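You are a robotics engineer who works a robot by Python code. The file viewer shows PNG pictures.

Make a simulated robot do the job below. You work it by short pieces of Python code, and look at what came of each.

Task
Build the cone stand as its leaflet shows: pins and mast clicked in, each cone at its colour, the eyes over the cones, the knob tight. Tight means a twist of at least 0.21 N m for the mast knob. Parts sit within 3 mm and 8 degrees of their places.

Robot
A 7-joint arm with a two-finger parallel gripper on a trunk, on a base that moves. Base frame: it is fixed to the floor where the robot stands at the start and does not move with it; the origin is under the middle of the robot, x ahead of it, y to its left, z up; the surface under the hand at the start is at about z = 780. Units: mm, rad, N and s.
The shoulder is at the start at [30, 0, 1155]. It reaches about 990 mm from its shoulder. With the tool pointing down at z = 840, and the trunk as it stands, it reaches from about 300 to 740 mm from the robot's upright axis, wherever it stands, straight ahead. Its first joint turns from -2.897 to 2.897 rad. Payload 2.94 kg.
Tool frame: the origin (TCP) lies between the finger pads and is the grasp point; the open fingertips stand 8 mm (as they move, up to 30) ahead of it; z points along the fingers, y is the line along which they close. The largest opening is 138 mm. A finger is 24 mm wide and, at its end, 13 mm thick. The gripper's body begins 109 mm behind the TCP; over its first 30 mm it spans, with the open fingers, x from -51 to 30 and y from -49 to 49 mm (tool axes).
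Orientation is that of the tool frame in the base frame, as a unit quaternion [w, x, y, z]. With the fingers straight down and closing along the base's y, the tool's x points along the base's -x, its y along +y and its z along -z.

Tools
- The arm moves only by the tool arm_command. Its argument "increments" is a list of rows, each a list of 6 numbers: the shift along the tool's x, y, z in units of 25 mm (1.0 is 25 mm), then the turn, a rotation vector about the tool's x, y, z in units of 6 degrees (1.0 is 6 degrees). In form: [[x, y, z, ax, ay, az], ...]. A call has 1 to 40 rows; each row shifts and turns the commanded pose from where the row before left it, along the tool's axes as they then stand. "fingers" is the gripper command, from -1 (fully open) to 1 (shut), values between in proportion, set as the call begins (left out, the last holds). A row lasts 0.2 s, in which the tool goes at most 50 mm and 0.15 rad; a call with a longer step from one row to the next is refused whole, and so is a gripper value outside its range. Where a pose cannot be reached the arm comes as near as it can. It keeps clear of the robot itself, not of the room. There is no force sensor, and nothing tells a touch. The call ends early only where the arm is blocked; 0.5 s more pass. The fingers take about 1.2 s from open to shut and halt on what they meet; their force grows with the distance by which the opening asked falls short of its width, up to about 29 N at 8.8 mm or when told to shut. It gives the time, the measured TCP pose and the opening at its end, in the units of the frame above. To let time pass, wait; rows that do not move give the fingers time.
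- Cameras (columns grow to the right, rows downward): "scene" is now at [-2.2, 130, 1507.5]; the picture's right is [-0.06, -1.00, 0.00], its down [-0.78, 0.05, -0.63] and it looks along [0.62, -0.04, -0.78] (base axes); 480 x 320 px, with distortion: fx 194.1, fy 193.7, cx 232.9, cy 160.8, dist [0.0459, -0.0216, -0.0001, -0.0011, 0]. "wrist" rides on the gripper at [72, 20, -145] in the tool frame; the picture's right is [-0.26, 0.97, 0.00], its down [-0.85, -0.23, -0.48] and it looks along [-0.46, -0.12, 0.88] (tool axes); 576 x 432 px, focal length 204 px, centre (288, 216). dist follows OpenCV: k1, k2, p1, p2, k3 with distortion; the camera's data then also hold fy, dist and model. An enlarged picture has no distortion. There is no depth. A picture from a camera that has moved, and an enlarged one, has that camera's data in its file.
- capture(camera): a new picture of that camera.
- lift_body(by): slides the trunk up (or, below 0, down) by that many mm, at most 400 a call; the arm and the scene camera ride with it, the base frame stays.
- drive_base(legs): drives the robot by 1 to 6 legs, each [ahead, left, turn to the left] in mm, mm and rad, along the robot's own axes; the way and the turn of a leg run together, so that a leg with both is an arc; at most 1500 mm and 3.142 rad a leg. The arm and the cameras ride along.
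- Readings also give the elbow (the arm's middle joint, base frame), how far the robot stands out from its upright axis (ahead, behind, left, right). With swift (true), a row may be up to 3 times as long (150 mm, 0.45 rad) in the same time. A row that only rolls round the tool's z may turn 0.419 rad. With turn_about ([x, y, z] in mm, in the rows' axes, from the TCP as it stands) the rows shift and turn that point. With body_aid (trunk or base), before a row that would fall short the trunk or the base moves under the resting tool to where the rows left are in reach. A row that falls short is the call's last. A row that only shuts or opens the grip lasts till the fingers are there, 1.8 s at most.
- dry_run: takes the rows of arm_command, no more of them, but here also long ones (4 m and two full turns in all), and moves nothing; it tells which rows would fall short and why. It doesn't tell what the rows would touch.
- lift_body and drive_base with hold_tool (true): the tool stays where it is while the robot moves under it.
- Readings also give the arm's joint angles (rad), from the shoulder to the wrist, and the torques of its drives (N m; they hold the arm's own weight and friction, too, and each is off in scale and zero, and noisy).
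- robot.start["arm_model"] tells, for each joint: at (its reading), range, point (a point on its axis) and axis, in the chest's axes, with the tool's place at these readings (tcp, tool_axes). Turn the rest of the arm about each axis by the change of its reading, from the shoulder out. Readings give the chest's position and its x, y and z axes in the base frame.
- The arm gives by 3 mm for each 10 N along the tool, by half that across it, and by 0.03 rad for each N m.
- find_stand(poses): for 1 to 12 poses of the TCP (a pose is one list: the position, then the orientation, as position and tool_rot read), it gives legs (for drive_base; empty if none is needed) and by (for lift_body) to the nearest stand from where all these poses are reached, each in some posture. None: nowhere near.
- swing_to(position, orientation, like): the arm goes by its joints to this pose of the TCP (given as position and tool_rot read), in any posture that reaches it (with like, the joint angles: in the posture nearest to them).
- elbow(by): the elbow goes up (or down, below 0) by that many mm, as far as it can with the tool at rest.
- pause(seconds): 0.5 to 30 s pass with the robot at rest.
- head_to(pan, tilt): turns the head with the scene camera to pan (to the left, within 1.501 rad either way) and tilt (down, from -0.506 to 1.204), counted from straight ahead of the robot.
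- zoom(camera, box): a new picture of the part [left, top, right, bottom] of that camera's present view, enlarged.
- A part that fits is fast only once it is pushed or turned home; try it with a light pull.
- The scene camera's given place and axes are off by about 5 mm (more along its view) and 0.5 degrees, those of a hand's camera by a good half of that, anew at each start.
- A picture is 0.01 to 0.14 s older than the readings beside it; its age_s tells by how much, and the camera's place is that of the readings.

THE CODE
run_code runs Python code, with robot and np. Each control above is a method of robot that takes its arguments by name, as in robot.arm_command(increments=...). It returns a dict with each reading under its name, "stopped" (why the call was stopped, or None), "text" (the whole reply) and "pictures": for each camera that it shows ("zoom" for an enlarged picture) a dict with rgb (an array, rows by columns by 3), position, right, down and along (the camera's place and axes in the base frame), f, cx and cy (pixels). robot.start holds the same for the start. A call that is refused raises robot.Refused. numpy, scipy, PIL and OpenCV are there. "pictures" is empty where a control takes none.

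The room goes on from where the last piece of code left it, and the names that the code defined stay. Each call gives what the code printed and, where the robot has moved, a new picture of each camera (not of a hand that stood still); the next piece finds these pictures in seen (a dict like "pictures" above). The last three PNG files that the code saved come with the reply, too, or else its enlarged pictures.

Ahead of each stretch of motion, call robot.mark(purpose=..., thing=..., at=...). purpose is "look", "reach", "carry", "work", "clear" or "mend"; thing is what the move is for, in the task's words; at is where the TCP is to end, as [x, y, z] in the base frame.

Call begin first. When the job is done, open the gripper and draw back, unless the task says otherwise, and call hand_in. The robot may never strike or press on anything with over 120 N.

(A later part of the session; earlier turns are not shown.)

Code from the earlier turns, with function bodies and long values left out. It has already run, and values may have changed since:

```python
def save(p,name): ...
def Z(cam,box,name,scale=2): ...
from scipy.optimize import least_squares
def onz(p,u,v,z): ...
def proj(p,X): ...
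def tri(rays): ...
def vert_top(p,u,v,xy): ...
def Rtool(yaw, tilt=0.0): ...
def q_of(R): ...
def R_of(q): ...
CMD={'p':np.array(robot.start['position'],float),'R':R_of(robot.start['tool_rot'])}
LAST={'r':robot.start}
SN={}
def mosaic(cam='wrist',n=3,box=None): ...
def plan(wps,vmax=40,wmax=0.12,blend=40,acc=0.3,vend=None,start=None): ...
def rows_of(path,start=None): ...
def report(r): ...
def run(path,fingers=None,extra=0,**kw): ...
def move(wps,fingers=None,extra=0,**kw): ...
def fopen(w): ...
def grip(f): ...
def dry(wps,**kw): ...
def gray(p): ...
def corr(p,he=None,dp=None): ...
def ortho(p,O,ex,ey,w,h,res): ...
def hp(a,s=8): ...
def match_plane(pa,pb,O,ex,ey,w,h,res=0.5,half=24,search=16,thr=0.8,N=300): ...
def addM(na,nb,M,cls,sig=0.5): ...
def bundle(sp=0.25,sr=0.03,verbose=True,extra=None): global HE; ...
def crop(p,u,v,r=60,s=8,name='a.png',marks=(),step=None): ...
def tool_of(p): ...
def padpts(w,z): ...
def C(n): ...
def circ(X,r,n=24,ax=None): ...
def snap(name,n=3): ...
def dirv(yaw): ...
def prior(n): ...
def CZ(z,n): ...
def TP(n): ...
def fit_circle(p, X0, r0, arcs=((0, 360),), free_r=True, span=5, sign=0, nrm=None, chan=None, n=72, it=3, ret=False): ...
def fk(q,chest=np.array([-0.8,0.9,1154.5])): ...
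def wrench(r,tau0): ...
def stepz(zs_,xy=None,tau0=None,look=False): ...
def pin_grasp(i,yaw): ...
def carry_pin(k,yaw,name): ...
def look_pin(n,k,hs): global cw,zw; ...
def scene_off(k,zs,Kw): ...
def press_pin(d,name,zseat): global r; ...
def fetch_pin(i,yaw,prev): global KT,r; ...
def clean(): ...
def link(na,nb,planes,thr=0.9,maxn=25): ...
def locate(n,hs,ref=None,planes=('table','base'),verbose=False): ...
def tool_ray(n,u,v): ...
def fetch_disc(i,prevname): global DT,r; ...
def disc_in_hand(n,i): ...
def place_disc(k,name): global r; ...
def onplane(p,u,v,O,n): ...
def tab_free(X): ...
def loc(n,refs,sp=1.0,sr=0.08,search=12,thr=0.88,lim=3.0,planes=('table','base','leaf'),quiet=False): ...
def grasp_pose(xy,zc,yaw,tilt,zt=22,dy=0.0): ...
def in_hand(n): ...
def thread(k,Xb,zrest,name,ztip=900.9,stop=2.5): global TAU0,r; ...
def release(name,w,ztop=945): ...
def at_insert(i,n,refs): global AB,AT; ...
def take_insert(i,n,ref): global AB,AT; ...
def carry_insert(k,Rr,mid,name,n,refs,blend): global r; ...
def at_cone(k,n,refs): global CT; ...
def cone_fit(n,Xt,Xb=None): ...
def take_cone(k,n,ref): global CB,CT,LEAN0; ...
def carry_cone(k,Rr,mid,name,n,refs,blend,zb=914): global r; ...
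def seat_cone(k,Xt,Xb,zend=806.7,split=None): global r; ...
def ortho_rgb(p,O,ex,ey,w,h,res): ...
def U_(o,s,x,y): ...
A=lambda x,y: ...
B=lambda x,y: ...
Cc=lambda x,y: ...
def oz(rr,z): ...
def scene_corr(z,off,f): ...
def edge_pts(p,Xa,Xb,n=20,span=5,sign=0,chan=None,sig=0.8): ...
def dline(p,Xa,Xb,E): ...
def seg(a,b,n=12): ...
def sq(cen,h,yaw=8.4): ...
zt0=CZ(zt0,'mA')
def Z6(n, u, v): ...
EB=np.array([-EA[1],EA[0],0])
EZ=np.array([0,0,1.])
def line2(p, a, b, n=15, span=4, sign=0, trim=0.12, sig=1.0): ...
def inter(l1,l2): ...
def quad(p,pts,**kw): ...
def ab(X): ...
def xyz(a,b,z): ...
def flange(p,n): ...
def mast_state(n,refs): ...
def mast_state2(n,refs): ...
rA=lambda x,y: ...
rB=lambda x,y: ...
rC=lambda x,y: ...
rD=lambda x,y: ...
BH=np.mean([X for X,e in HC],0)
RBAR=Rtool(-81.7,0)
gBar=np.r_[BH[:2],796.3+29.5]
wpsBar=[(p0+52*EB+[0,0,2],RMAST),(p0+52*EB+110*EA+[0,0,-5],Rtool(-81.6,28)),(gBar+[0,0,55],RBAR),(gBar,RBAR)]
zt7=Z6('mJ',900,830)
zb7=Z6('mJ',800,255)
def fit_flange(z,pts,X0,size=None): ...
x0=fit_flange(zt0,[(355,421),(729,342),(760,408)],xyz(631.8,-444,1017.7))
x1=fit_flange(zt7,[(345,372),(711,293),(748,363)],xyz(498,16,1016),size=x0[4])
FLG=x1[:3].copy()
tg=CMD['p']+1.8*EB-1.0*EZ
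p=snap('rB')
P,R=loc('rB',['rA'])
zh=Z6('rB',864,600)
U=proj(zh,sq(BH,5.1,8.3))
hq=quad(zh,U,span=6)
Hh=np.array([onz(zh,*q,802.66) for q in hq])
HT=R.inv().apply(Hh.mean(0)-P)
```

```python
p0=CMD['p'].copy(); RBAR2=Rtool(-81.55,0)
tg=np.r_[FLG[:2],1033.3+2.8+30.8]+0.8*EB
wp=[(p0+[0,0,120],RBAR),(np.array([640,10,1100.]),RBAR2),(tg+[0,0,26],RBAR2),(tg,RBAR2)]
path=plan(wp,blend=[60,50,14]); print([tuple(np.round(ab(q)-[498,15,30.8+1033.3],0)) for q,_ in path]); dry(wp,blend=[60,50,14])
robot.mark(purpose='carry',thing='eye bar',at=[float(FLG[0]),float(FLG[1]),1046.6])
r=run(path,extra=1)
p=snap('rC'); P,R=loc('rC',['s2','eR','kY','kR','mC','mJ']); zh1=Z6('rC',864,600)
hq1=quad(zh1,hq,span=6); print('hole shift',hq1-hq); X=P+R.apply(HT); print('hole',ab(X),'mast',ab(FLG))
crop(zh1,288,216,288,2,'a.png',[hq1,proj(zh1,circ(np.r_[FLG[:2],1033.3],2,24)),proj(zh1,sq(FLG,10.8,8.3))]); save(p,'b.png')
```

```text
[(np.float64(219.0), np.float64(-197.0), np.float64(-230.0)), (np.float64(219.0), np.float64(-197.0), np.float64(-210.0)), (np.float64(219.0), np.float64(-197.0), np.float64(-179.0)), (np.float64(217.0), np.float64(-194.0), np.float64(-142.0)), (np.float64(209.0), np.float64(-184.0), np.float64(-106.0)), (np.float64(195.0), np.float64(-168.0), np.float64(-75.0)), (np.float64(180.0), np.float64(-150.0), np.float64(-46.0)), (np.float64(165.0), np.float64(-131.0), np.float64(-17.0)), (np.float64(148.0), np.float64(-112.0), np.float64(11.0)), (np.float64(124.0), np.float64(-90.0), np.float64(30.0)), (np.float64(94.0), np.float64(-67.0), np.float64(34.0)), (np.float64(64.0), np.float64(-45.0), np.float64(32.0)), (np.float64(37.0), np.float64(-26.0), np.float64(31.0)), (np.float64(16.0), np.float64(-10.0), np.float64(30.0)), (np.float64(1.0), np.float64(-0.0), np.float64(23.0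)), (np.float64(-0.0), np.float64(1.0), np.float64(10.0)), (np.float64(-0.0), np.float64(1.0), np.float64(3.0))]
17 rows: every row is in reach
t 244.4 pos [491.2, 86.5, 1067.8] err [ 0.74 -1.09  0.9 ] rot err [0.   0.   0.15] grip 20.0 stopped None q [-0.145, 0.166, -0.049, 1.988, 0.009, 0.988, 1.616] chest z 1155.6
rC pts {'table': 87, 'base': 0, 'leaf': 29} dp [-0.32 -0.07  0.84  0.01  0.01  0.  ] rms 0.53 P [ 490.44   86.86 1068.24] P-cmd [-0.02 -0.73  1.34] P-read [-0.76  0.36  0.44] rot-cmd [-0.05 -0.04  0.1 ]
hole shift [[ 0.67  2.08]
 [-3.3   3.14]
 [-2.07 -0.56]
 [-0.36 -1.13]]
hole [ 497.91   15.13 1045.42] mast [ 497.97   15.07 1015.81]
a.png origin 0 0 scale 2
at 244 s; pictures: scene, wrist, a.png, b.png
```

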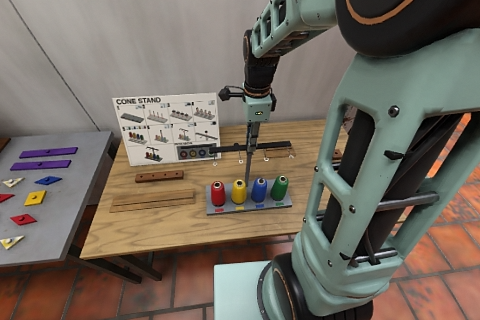

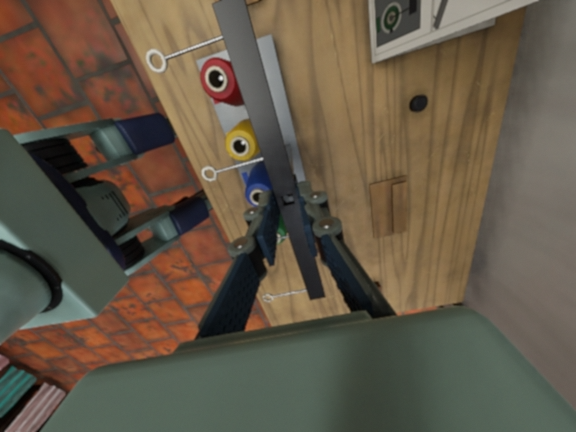

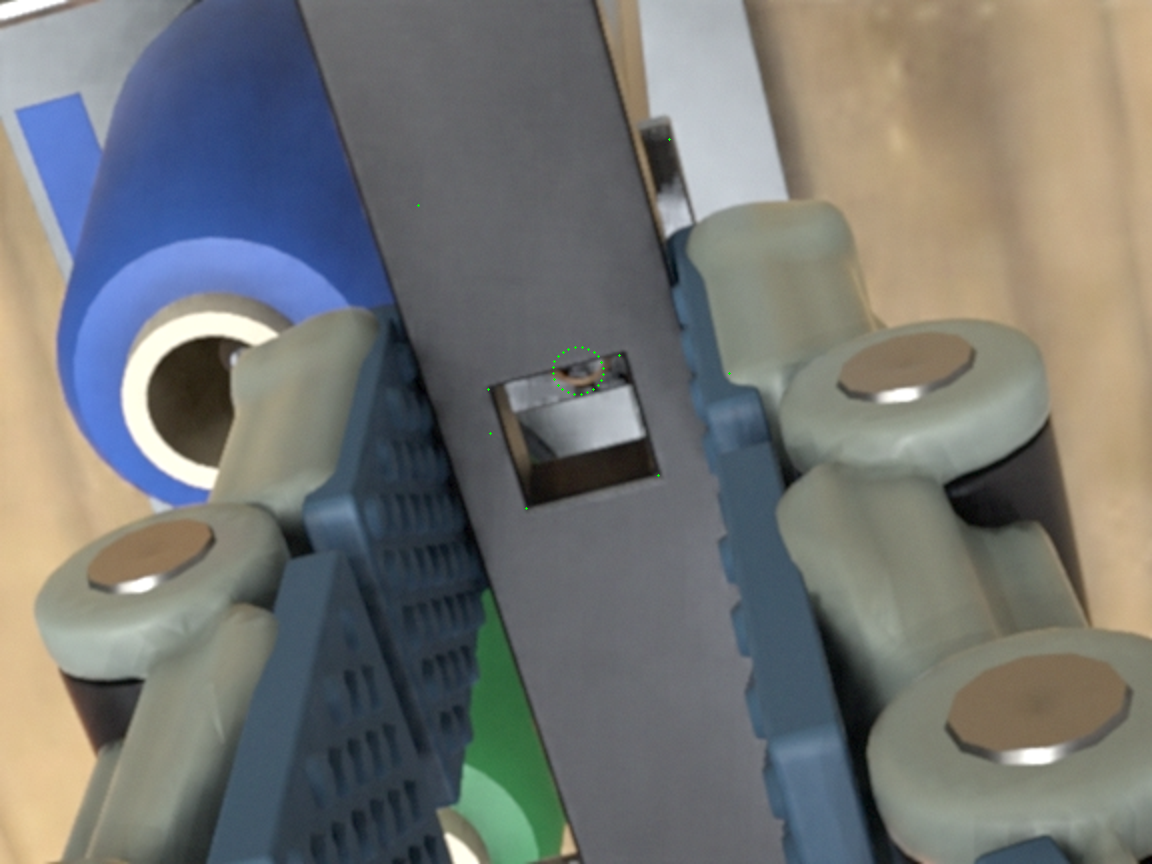

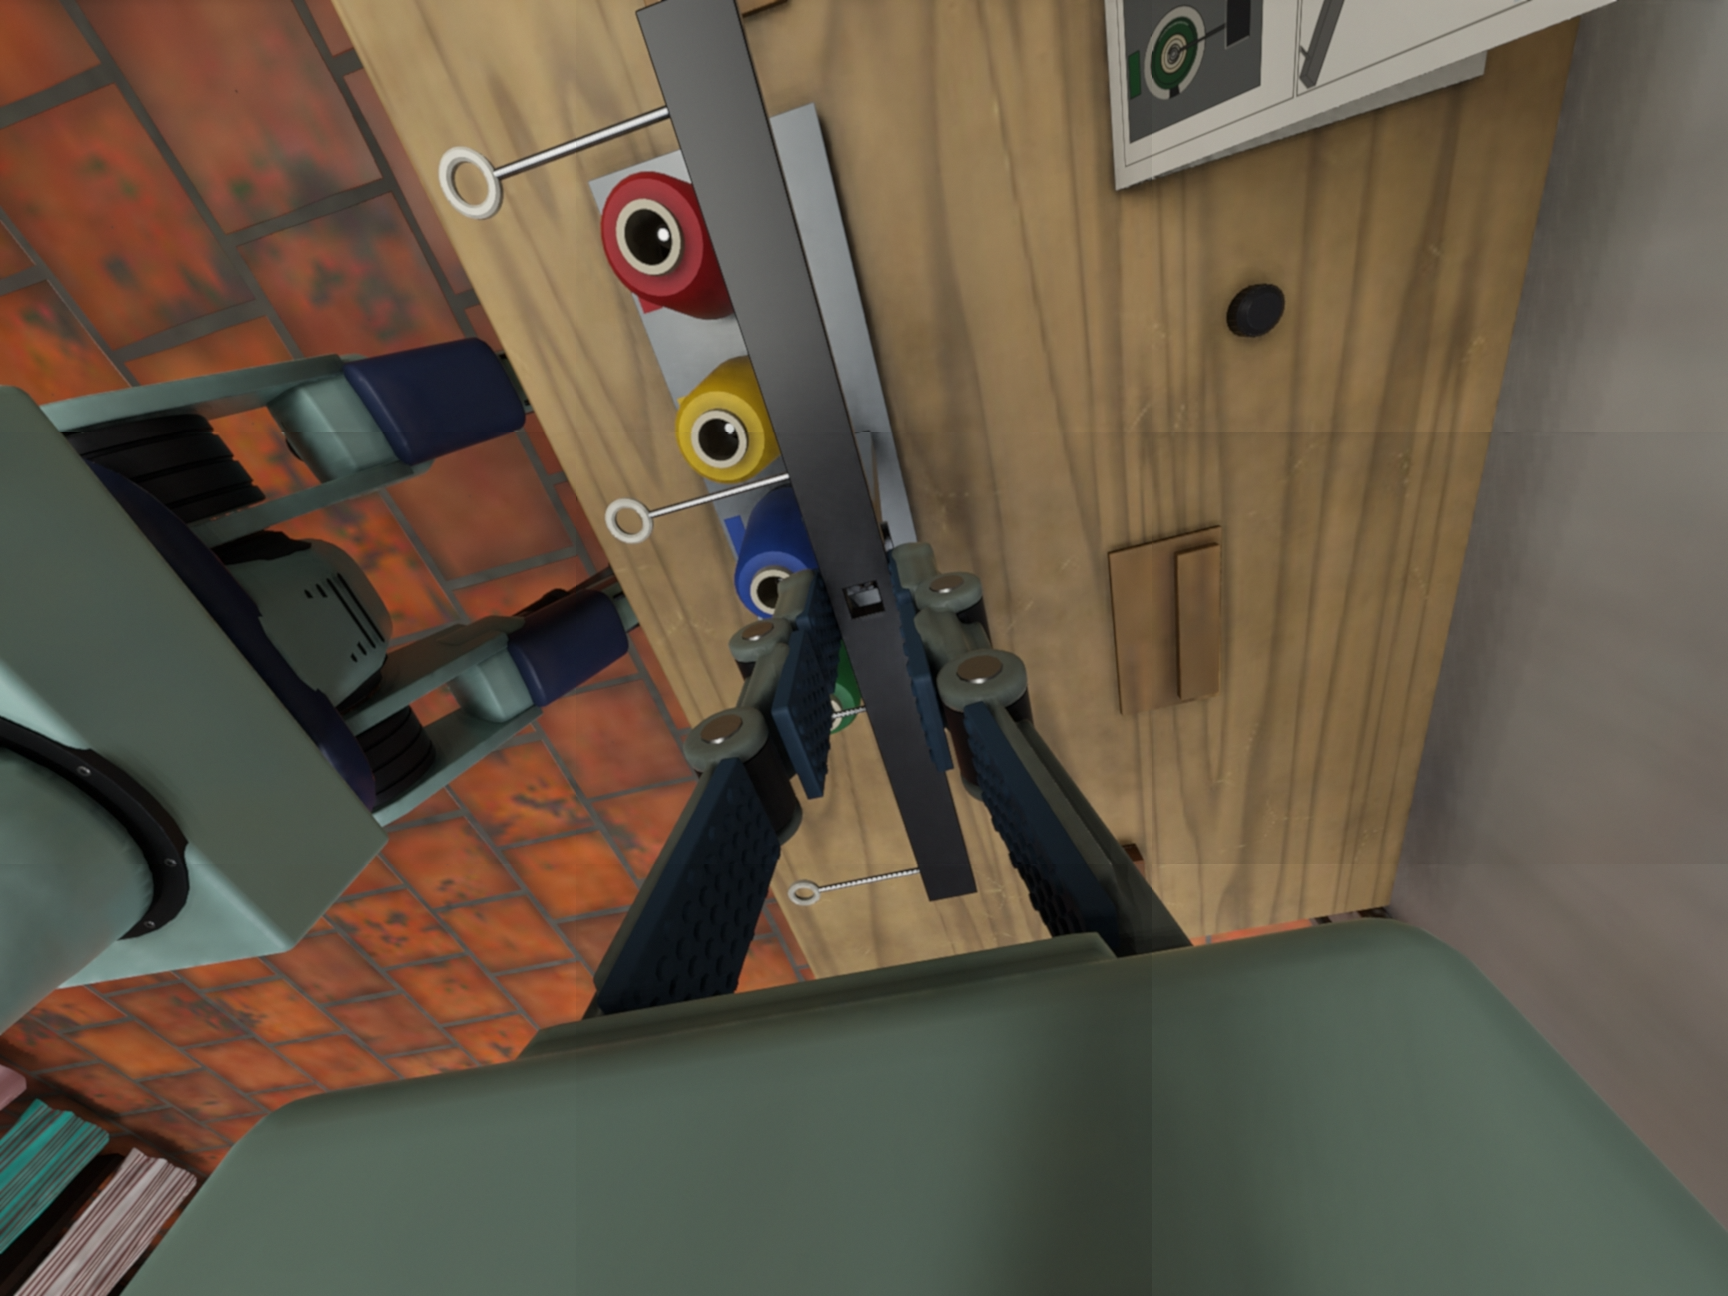

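```python
TAU0=np.array(LAST['r']['joint torques']); p0=CMD['p'].copy(); tg=p0+0.6*EB-12.0*EZ
r=run([(p0+(tg-p0)*np.array([0.8,0.8,0.25]),RBAR2),(p0+(tg-p0)*np.array([1,1,0.65]),RBAR2),(tg,RBAR2)]); print(wrench(r,TAU0))
p=snap('rD'); P,R=loc('rD',['rC']); zh2=Z6('rD',864,600); X=P+R.apply(HT); print('hole',ab(X))
crop(zh2,288,190,140,4,'a.png',[hq,proj(zh2,circ(np.r_[X[:2],1033.3],2,24)),proj(zh2,sq(np.r_[X[:2],1015.8],10.8,8.3))])
```

```text
t 245.4 pos [490.3, 87.1, 1055.2] err [-0.07 -1.08  0.3 ] rot err [-0.09  0.07  0.15] grip 20.0 stopped None q [-0.145, 0.185, -0.049, 2.005, 0.009, 0.953, 1.614] chest z 1155.6
[-0.72 -0.22  1.53]
rD pts {'table': 25, 'base': 25, 'leaf': 25} dp [ 0.85  0.04 -0.45 -0.14  0.08 -0.01] rms 1.51 P [ 491.06   87.44 1054.57] P-cmd [ 0.69 -0.74 -0.33] P-read [ 0.76  0.34 -0.63] rot-cmd [-0.12  0.04  0.12]
hole [ 498.57   15.59 1031.75]
a.png origin 148 85 scale 4
at 245 s; pictures: scene, wrist, a.png
```

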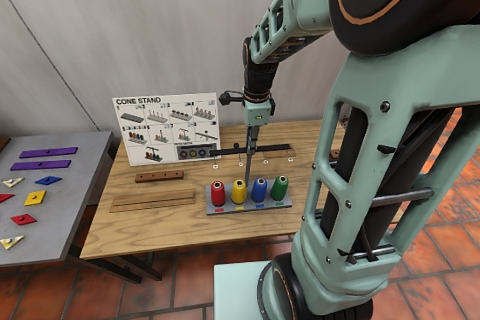

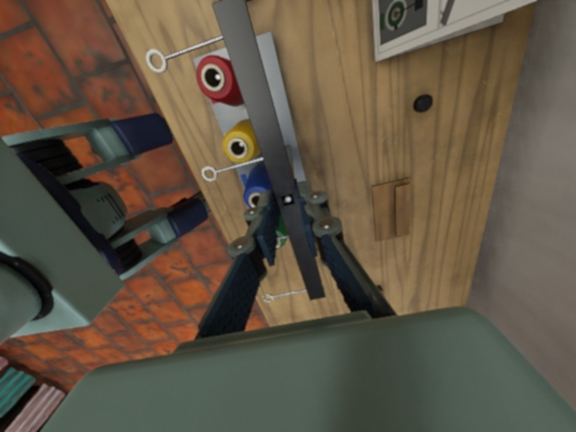

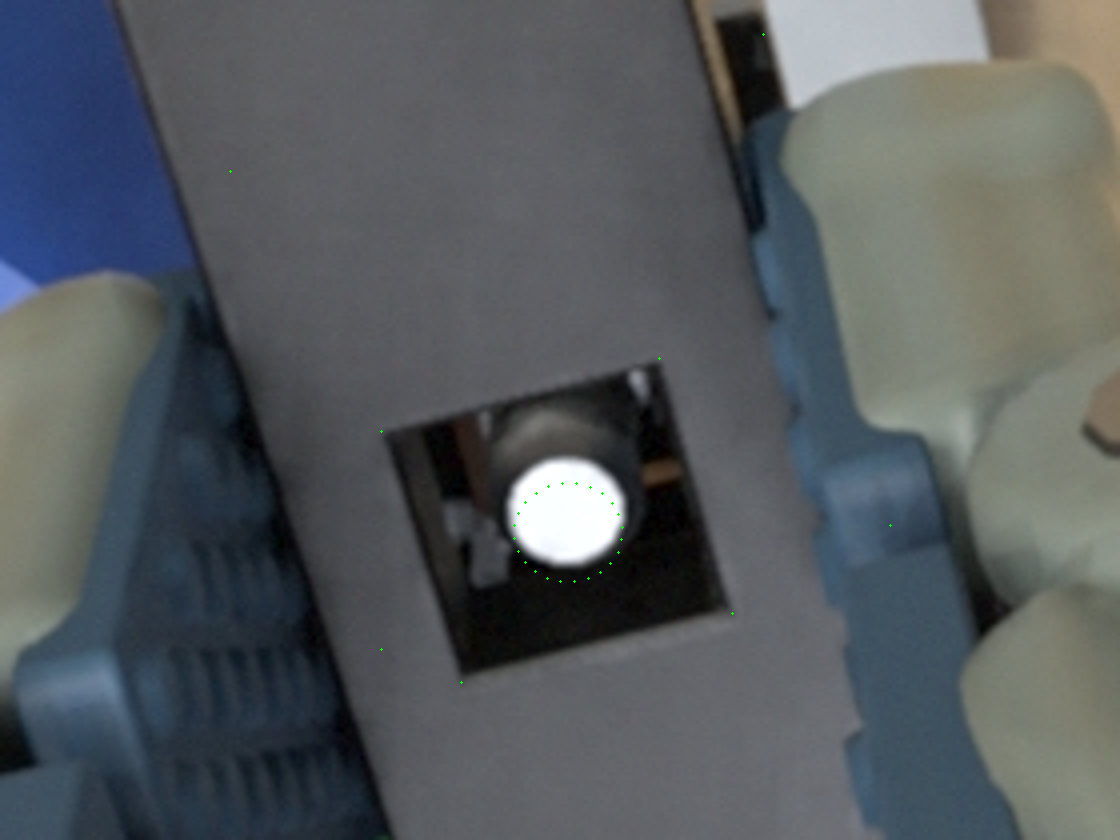

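```python
TAU0=np.array(LAST['r']['joint torques']); p0=CMD['p'].copy(); tg=p0+0.6*EB-9.3*EZ
r=run([(p0+(tg-p0)*np.array([1,1,0.15]),RBAR2),(p0+(tg-p0)*np.array([1,1,0.6]),RBAR2),(tg,RBAR2)]); print(wrench(r,TAU0))
p=snap('rE'); p['free']=False; P,R=loc('rE',['rC']); zh3=Z6('rE',864,600); X=P+R.apply(HT); print('hole',ab(X))
crop(zh3,288,190,140,4,'a.png',[hq,proj(zh3,circ(np.r_[X[:2],1033.3],2,24)),proj(zh3,sq(np.r_[X[:2],1015.8],10.8,8.3))])
zs=Z('scene',[205,120,305,187],'b.png',2)
```

```text
t 246.3 pos [490.2, 88.4, 1046.8] err [-0.09 -0.37  1.2 ] rot err [0.   0.   0.15] grip 20.0 stopped None q [-0.147, 0.199, -0.047, 2.016, 0.01, 0.929, 1.616] chest z 1155.6
[ 0.07  0.19 -1.36]
rE pts {'table': 25, 'base': 18, 'leaf': 20} dp [ 1.01 -0.33  0.15 -0.02  0.03 -0.04] rms 1.06 P [ 491.21   88.03 1046.85] P-cmd [ 0.92 -0.74  1.25] P-read [ 1.01 -0.37  0.05] rot-cmd [-0.02 -0.    0.12]
hole [ 498.82   16.19 1024.02]
a.png origin 148 85 scale 4
at 246 s; pictures: scene, wrist, a.png, b.png
```

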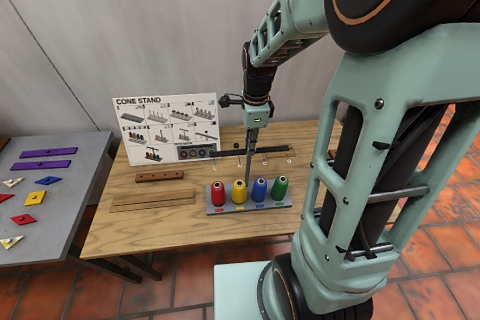

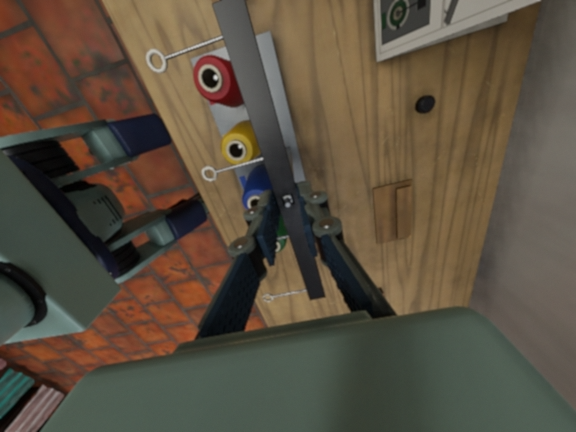

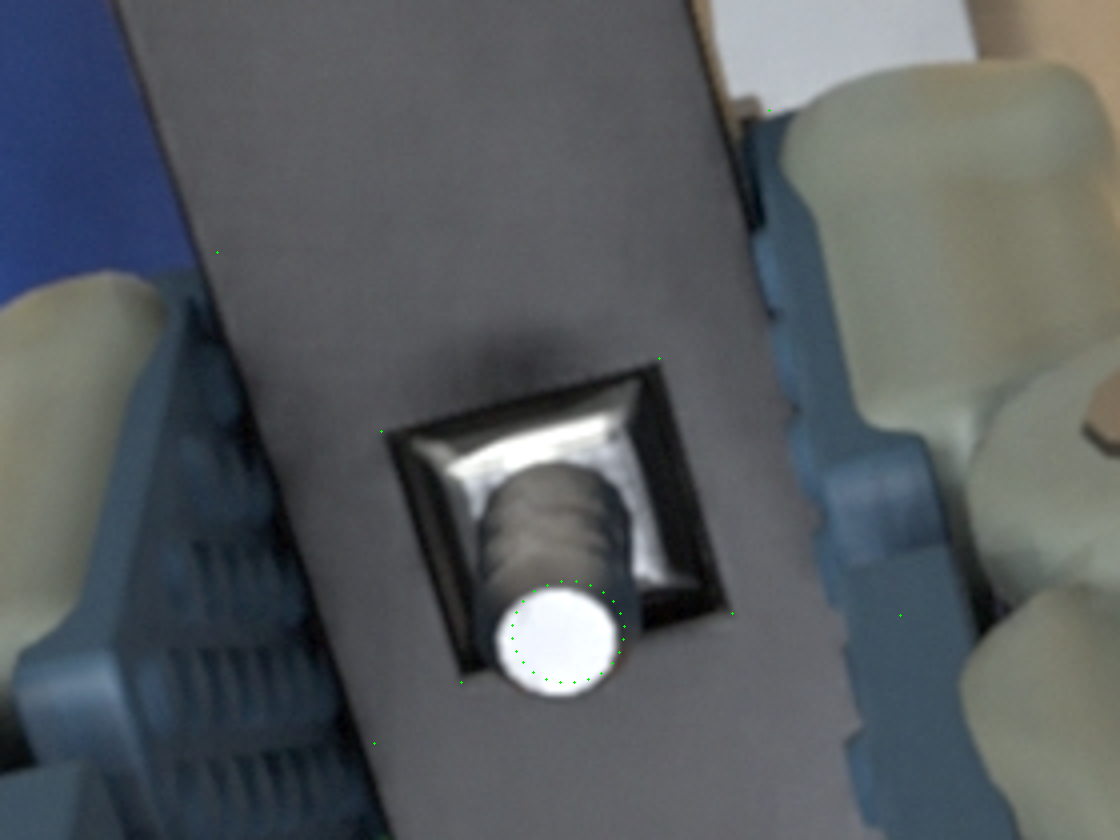

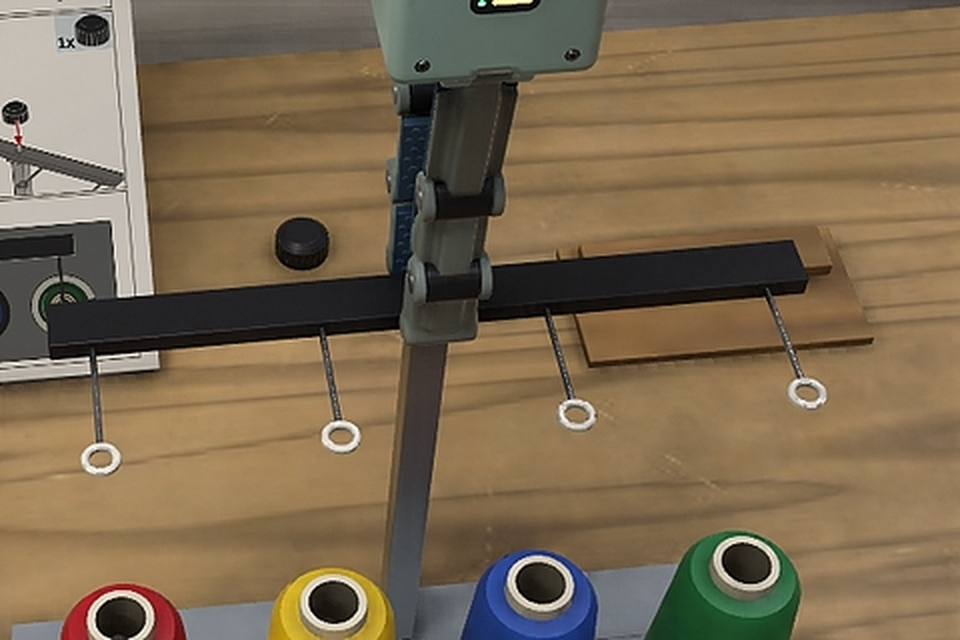

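```python
KN=np.array([737.0,134.2,790])
c=C('rE'); u=proj(c,KN); zk0=Z6('rE',*u); u0=proj(zk0,KN); crop(zk0,u0[0],u0[1],100,6,'a.png')
for n in SN:
    c=C(n); U=proj(c,KN); d=(KN-c['position'])@c['along']
    if d>20 and 0<U[0]<1728 and 0<U[1]<930 and d<330: print(n,U.round(0),round(d),c['position'].round(0))
zs=Z('scene',[226,137,246,151],'b.png',2)
```

```text
a.png origin 186 138 scale 6
g1 [168. 666.] 279 [ 453.  347. 1019.]
eY [238. 893.] 267 [397.  50. 975.]
eR [ 31. 775.] 233 [385. 129. 974.]
a1 [780. 174.] 160 [718. 143. 992.]
a1g [755. 211.] 125 [717. 147. 944.]
a1c [755. 211.] 125 [717. 147. 944.]
a2g [1400.  288.] 149 [699.   3. 959.]
a2c [1401.  288.] 149 [699.   2. 959.]
cB [ 14. 857.] 316 [ 268.  315. 1016.]
cBc [ 14. 857.] 316 [ 268.  315. 1016.]
cY [558. 706.] 272 [ 533.  140. 1017.]
cYc [558. 706.] 272 [ 533.  140. 1017.]
mG [1490.    4.] 208 [ 488.  239. 1043.]
mH [1489.    2.] 208 [ 488.  239. 1043.]
mI [1492.    7.] 208 [ 488.  238. 1043.]
mJ [1481.    8.] 211 [ 489.  239. 1047.]
at 246 s; pictures: a.png, b.png
```

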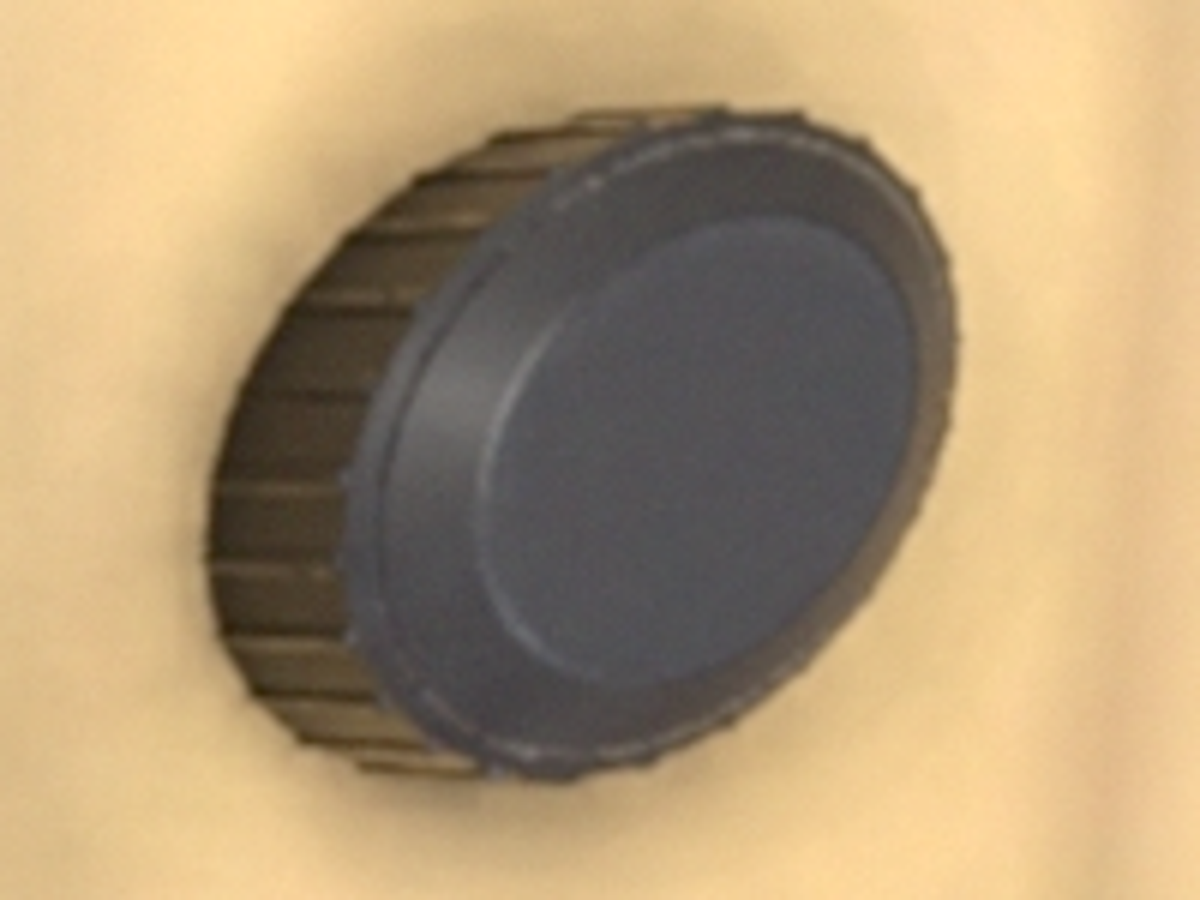

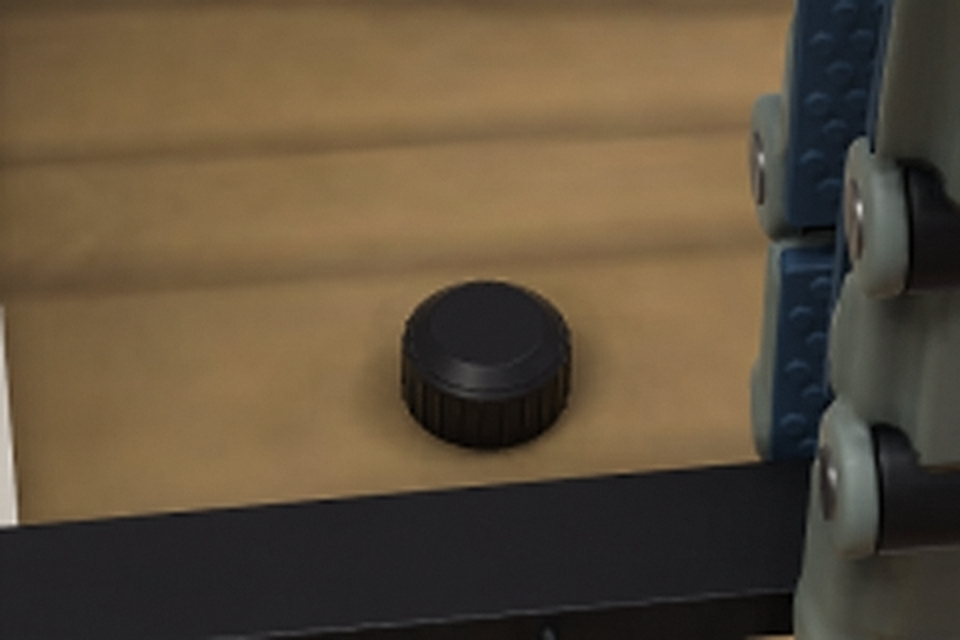

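```python
views={'rE':zk0,'a1g':C('a1g'),'a2g':C('a2g'),'a1':C('a1'),'cY':C('cY')}
for z in (796,797,798,799):
    print(z,[(n,)+tuple(np.round(ab(fit_circle(v,np.r_[737.0,134.2,z],9.7,span=4)[0])[:2],2))+(fit_circle(v,np.r_[737.0,134.2,z],9.7,span=4)[1],) for n,v in views.items() if n in('rE','a1g','a2g')])
for n,f in (('a1g','a.png'),('a2g','b.png')):
    c=C(n); u=proj(c,KN); crop(c,u[0],u[1],120,5,f,[proj(c,circ([737,134.2,797.5],9.7,40)),proj(c,circ([737,134.2,793],14.2,40)),proj(c,circ([737,134.2,780.8],14.2,40))])
```

```text
796 [('rE', np.float64(749.78), np.float64(26.04), 9.81), ('a1g', np.float64(748.78), np.float64(26.53), 9.78), ('a2g', np.float64(749.68), np.float64(28.14), 9.88)]
797 [('rE', np.float64(749.19), np.float64(26.19), 9.79), ('a1g', np.float64(748.66), np.float64(26.63), 9.71), ('a2g', np.float64(749.32), np.float64(27.35), 9.81)]
798 [('rE', np.float64(748.6), np.float64(26.36), 9.76), ('a1g', np.float64(748.53), np.float64(26.73), 9.64), ('a2g', np.float64(748.97), np.float64(26.58), 9.74)]
799 [('rE', np.float64(748.02), np.float64(26.53), 9.73), ('a1g', np.float64(748.41), np.float64(26.84), 9.58), ('a2g', np.float64(748.67), np.float64(26.21), 9.97)]
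a.png origin 634 120 scale 5
b.png origin 1279 198 scale 5
at 246 s; pictures: a.png, b.png
```

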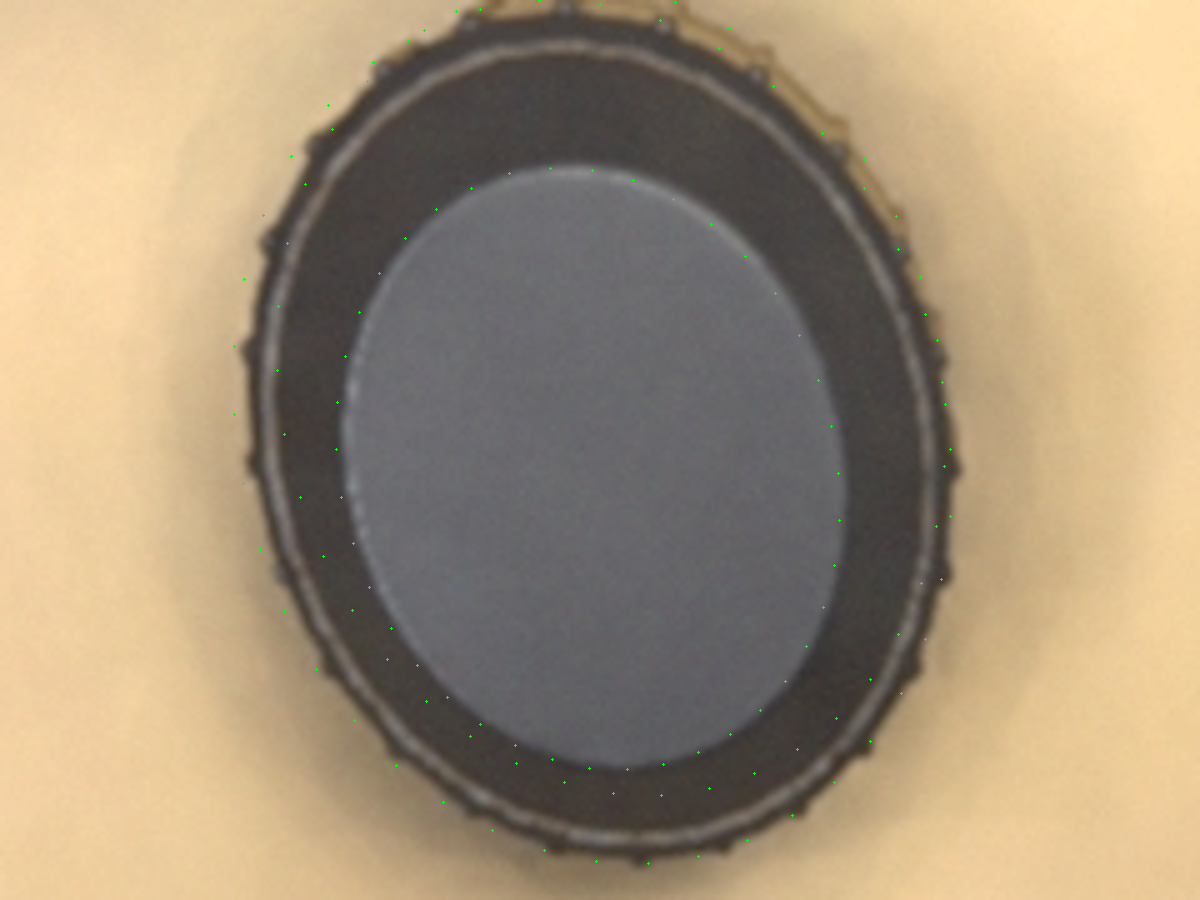

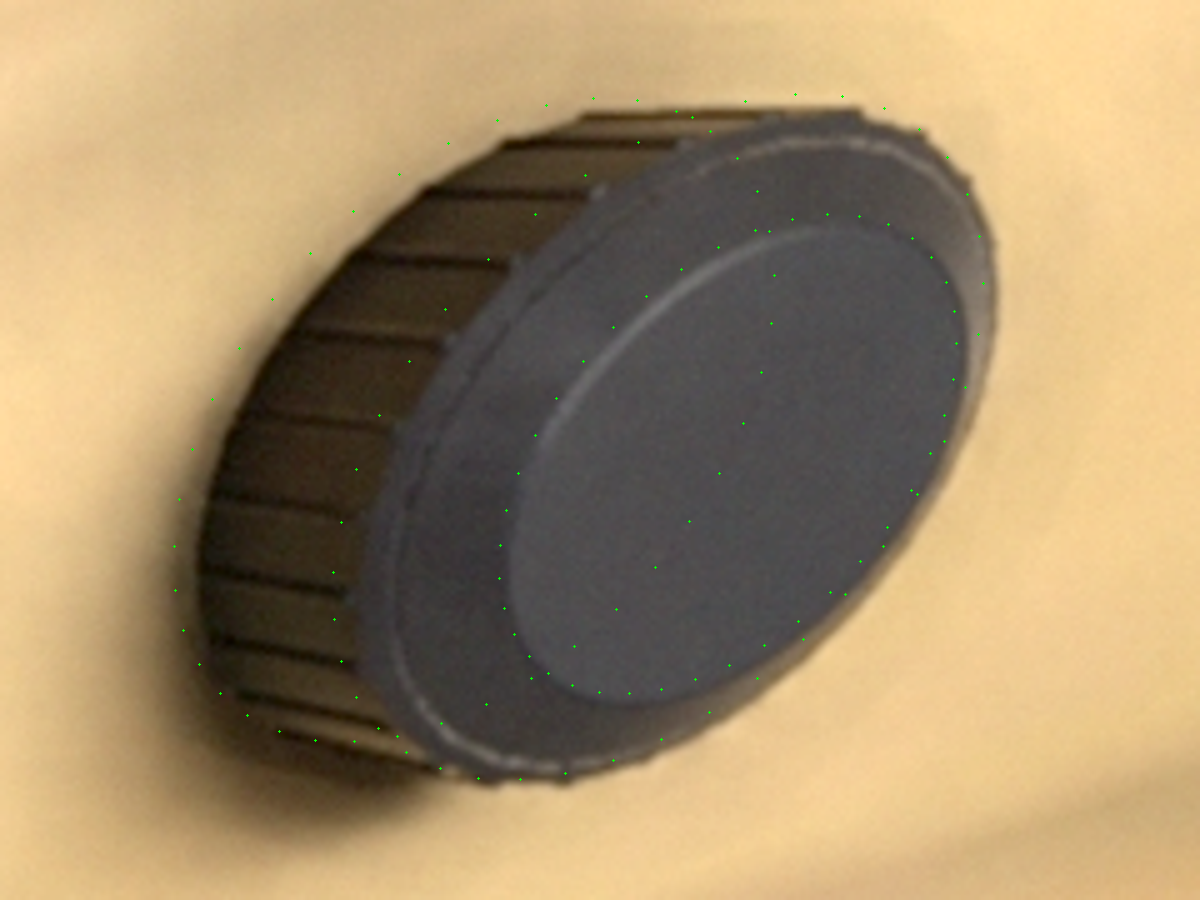

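```python
KN=xyz(748.6,26.55,797.8); p0=CMD['p'].copy()
robot.mark(purpose='clear',thing='eye bar',at=[float(p0[0]),float(p0[1]),1095.0])
grip(fopen(44))
p=snap('rF'); P,R=loc('rF',['rC','mC','kY']); zh4=Z6('rF',864,600); c=C('rF')
St=fit_circle(zh4,np.r_[FLG[:2]+0.9*EB[:2],1033.3],2.2,span=7,sign=-1); print('stud',ab(St[0]),St)
hq4=quad(zh4,hq+[0,1],span=6); Hh=np.array([onz(zh4,*q,1023.9) for q in hq4]); print(ab(Hh),ab(Hh).mean(0))
crop(zh4,288,216,288,2,'a.png',[hq4,proj(zh4,circ(St[0],St[1],24))]); save(p,'b.png')
RK=Rtool(8.3,0); gK=np.r_[KN[:2],783.3+29.5]
wpsK=[(p0+[0,0,42],RBAR2),(np.array([640,110,1060.]),Rtool(-25,0)),(gK+[-8,-2,90],RK),(gK+[0,0,35],RK),(gK,RK)]
dry(wpsK,blend=[18,70,30,15])
```

```text
t 247.1 pos [491.7, 89.2, 1045.7] err [1.41 0.43 0.1 ] rot err [0.   0.   0.15] grip 43.6 stopped None q [-0.147, 0.199, -0.047, 2.018, 0.01, 0.925, 1.616] chest z 1155.6
rF pts {'table': 61, 'base': 14, 'leaf': 31} dp [-0.02 -0.9  -0.16 -0.03 -0.04  0.03] rms 1.0 P [ 490.88   88.34 1045.55] P-cmd [ 0.59 -0.44 -0.05] P-read [-0.82 -0.86 -0.15] rot-cmd [-0.04 -0.05  0.09]
stud [ 498.4    16.29 1033.3 ] (array([ 490.83,   88.06, 1033.3 ]), 2.06, 0.002)
[[ 493.27   21.87 1023.9 ]
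 [ 503.82   21.91 1023.9 ]
 [ 503.88   11.7  1023.9 ]
 [ 493.32    9.8  1023.9 ]] [ 498.57   16.32 1023.9 ]
a.png origin 0 0 scale 2
21 rows: every row is in reach
at 247 s; pictures: scene, wrist, a.png, b.png
```

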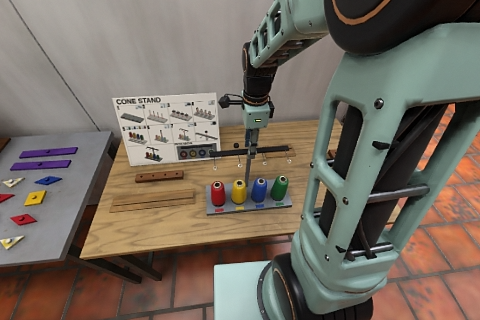

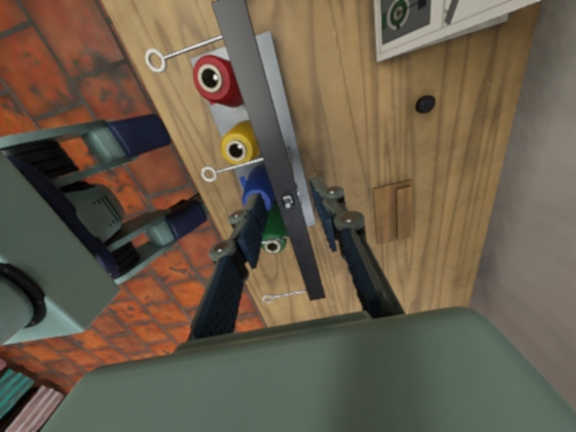

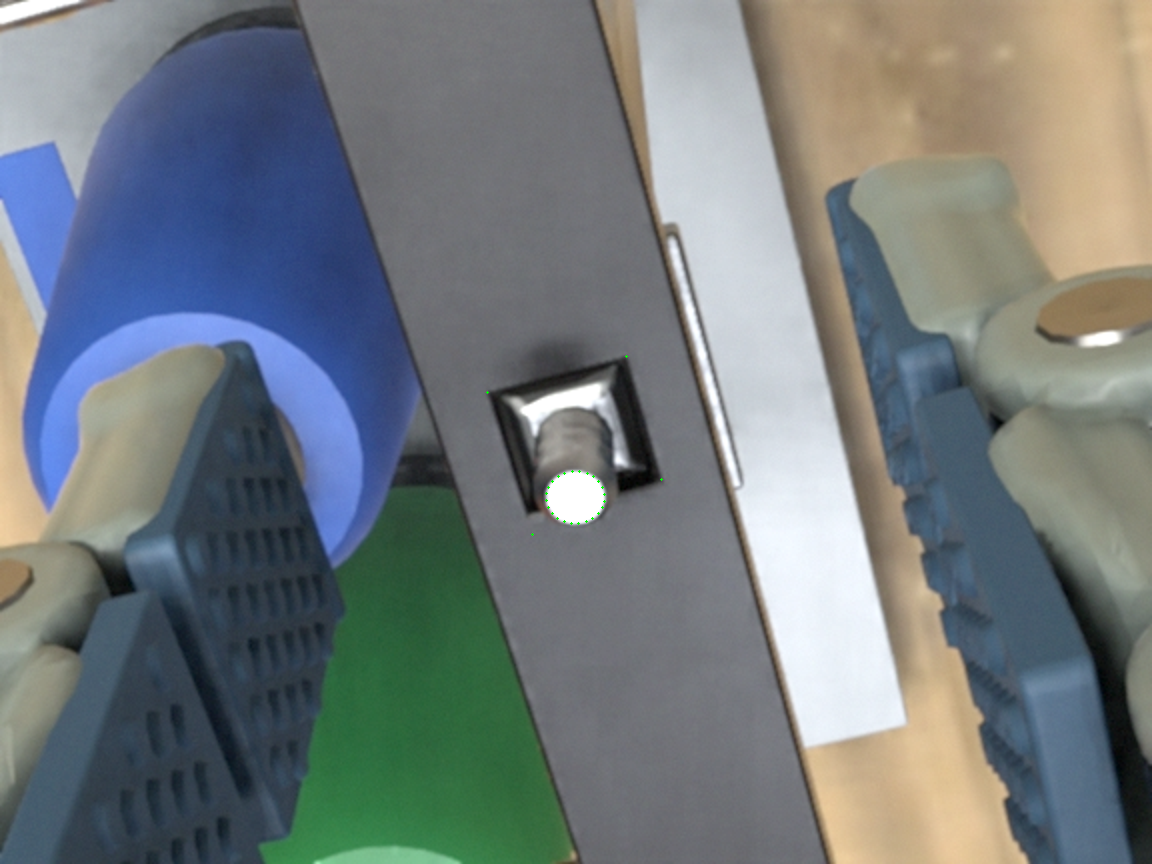

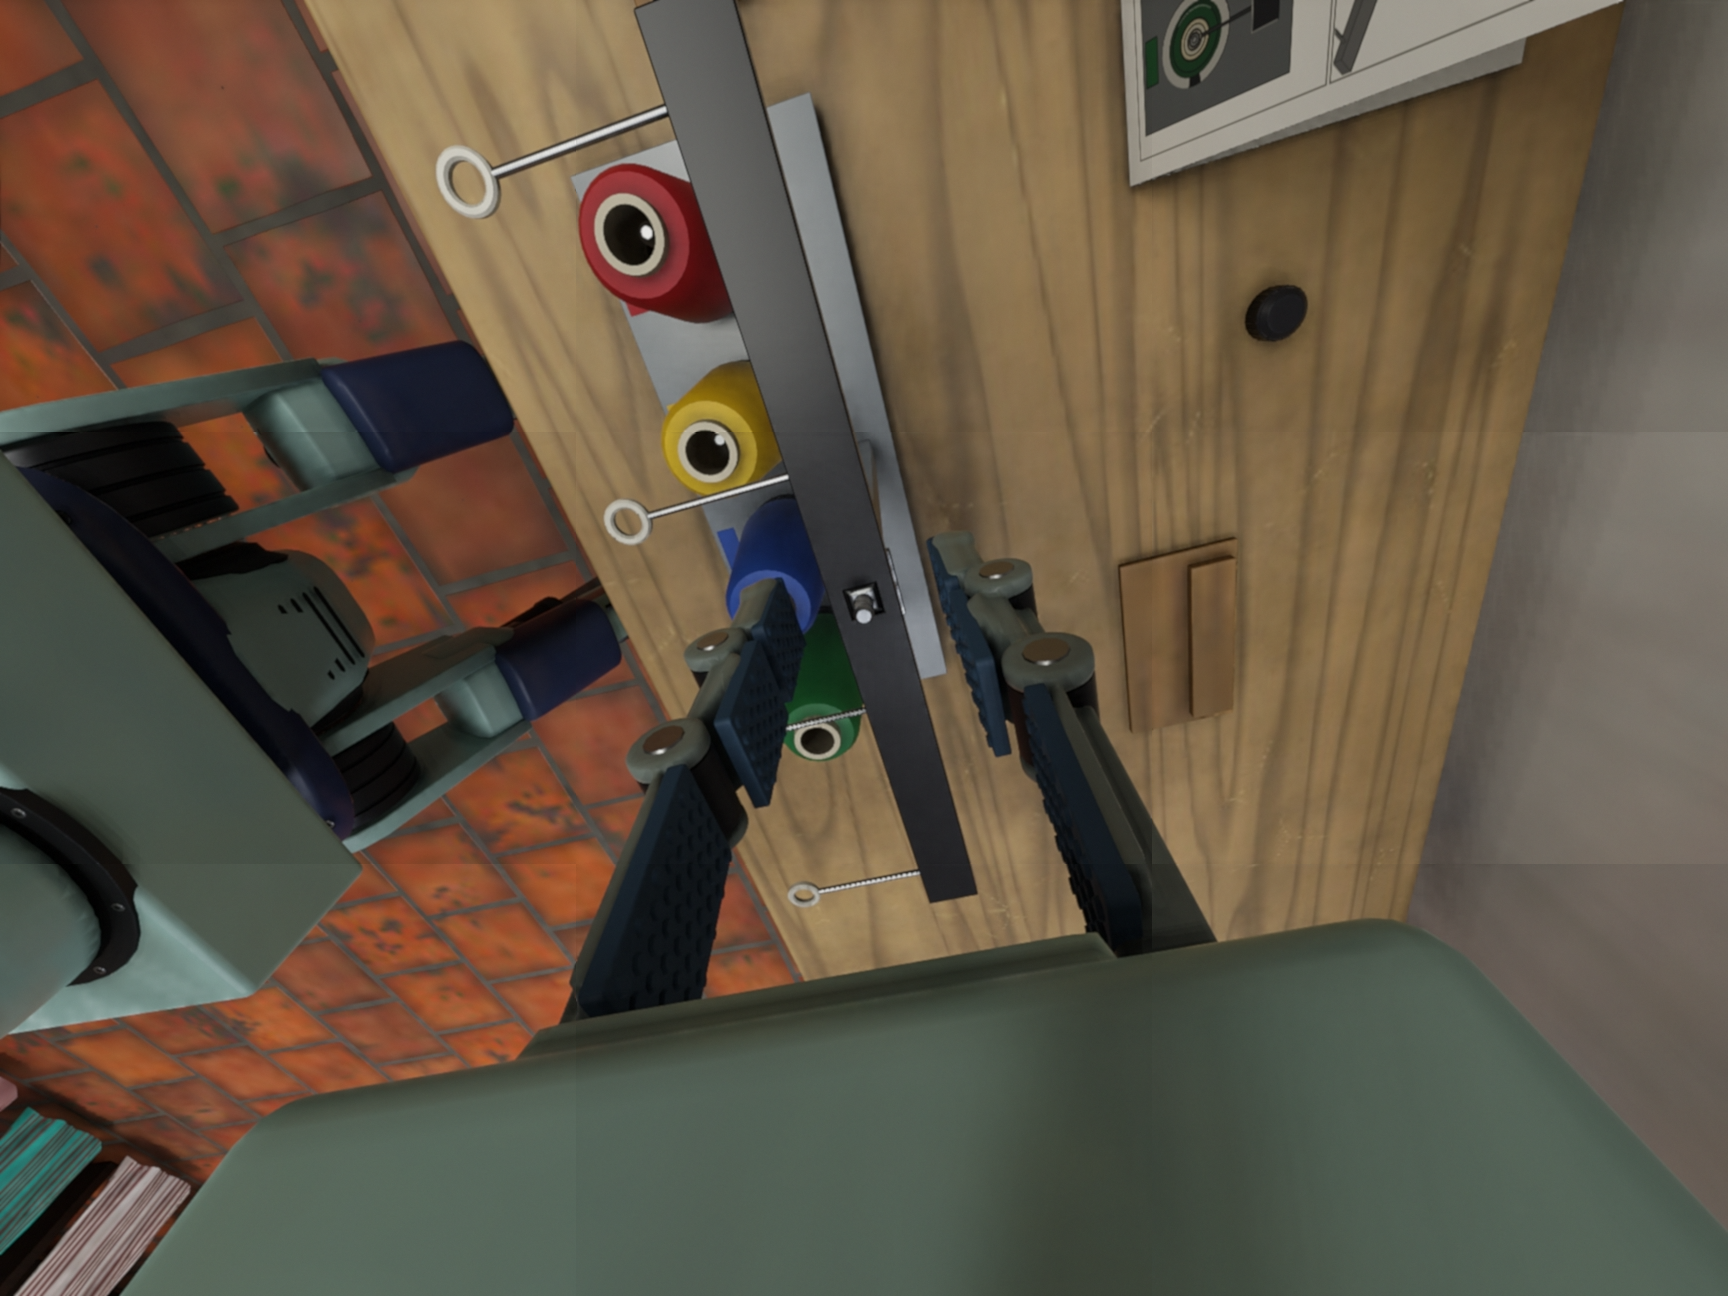

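```python
STUD=St[0].copy()
robot.mark(purpose='reach',thing='knob',at=[float(x) for x in gK])
r=move(wpsK,blend=[18,70,30,15],extra=1)
p=snap('nA'); P,R=loc('nA',['a1g','a2g','rC','cY','rA']); zk1=Z6('nA',864,600)
K1=fit_circle(zk1,KN,9.7,span=12); K1=fit_circle(zk1,K1[0],9.7,span=4); print(K1,ab(K1[0]),'in tool',R.inv().apply(K1[0]-P))
crop(zk1,288,216,288,2,'a.png',[proj(zk1,circ(K1[0],K1[1],48)),proj(zk1,circ(np.r_[K1[0][:2],780.8],13.9,48))])
```

```text
t 251.7 pos [736.8, 133.8, 813.7] err [-0.13 -0.54  0.9 ] rot err [ 0.02 -0.23  0.19] grip 43.6 stopped None q [-0.005, 1.199, 0.19, 0.984, -0.215, 0.97, 0.154] chest z 1155.6
nA pts {'table': 25, 'base': 0, 'leaf': 22} dp [ 0.14 -0.47 -0.64 -0.01 -0.03 -0.03] rms 0.98 P [736.89 133.38 812.88] P-cmd [-0.04 -0.96  0.08] P-read [ 0.09 -0.42 -0.82] rot-cmd [ 0.1  -0.15  0.05]
(array([737.17, 134.35, 797.8 ]), 9.72, 0.085) [748.84  26.52 797.8 ] in tool [-0.37  0.9  15.08]
a.png origin 0 0 scale 2
at 252 s; pictures: scene, wrist, a.png
```

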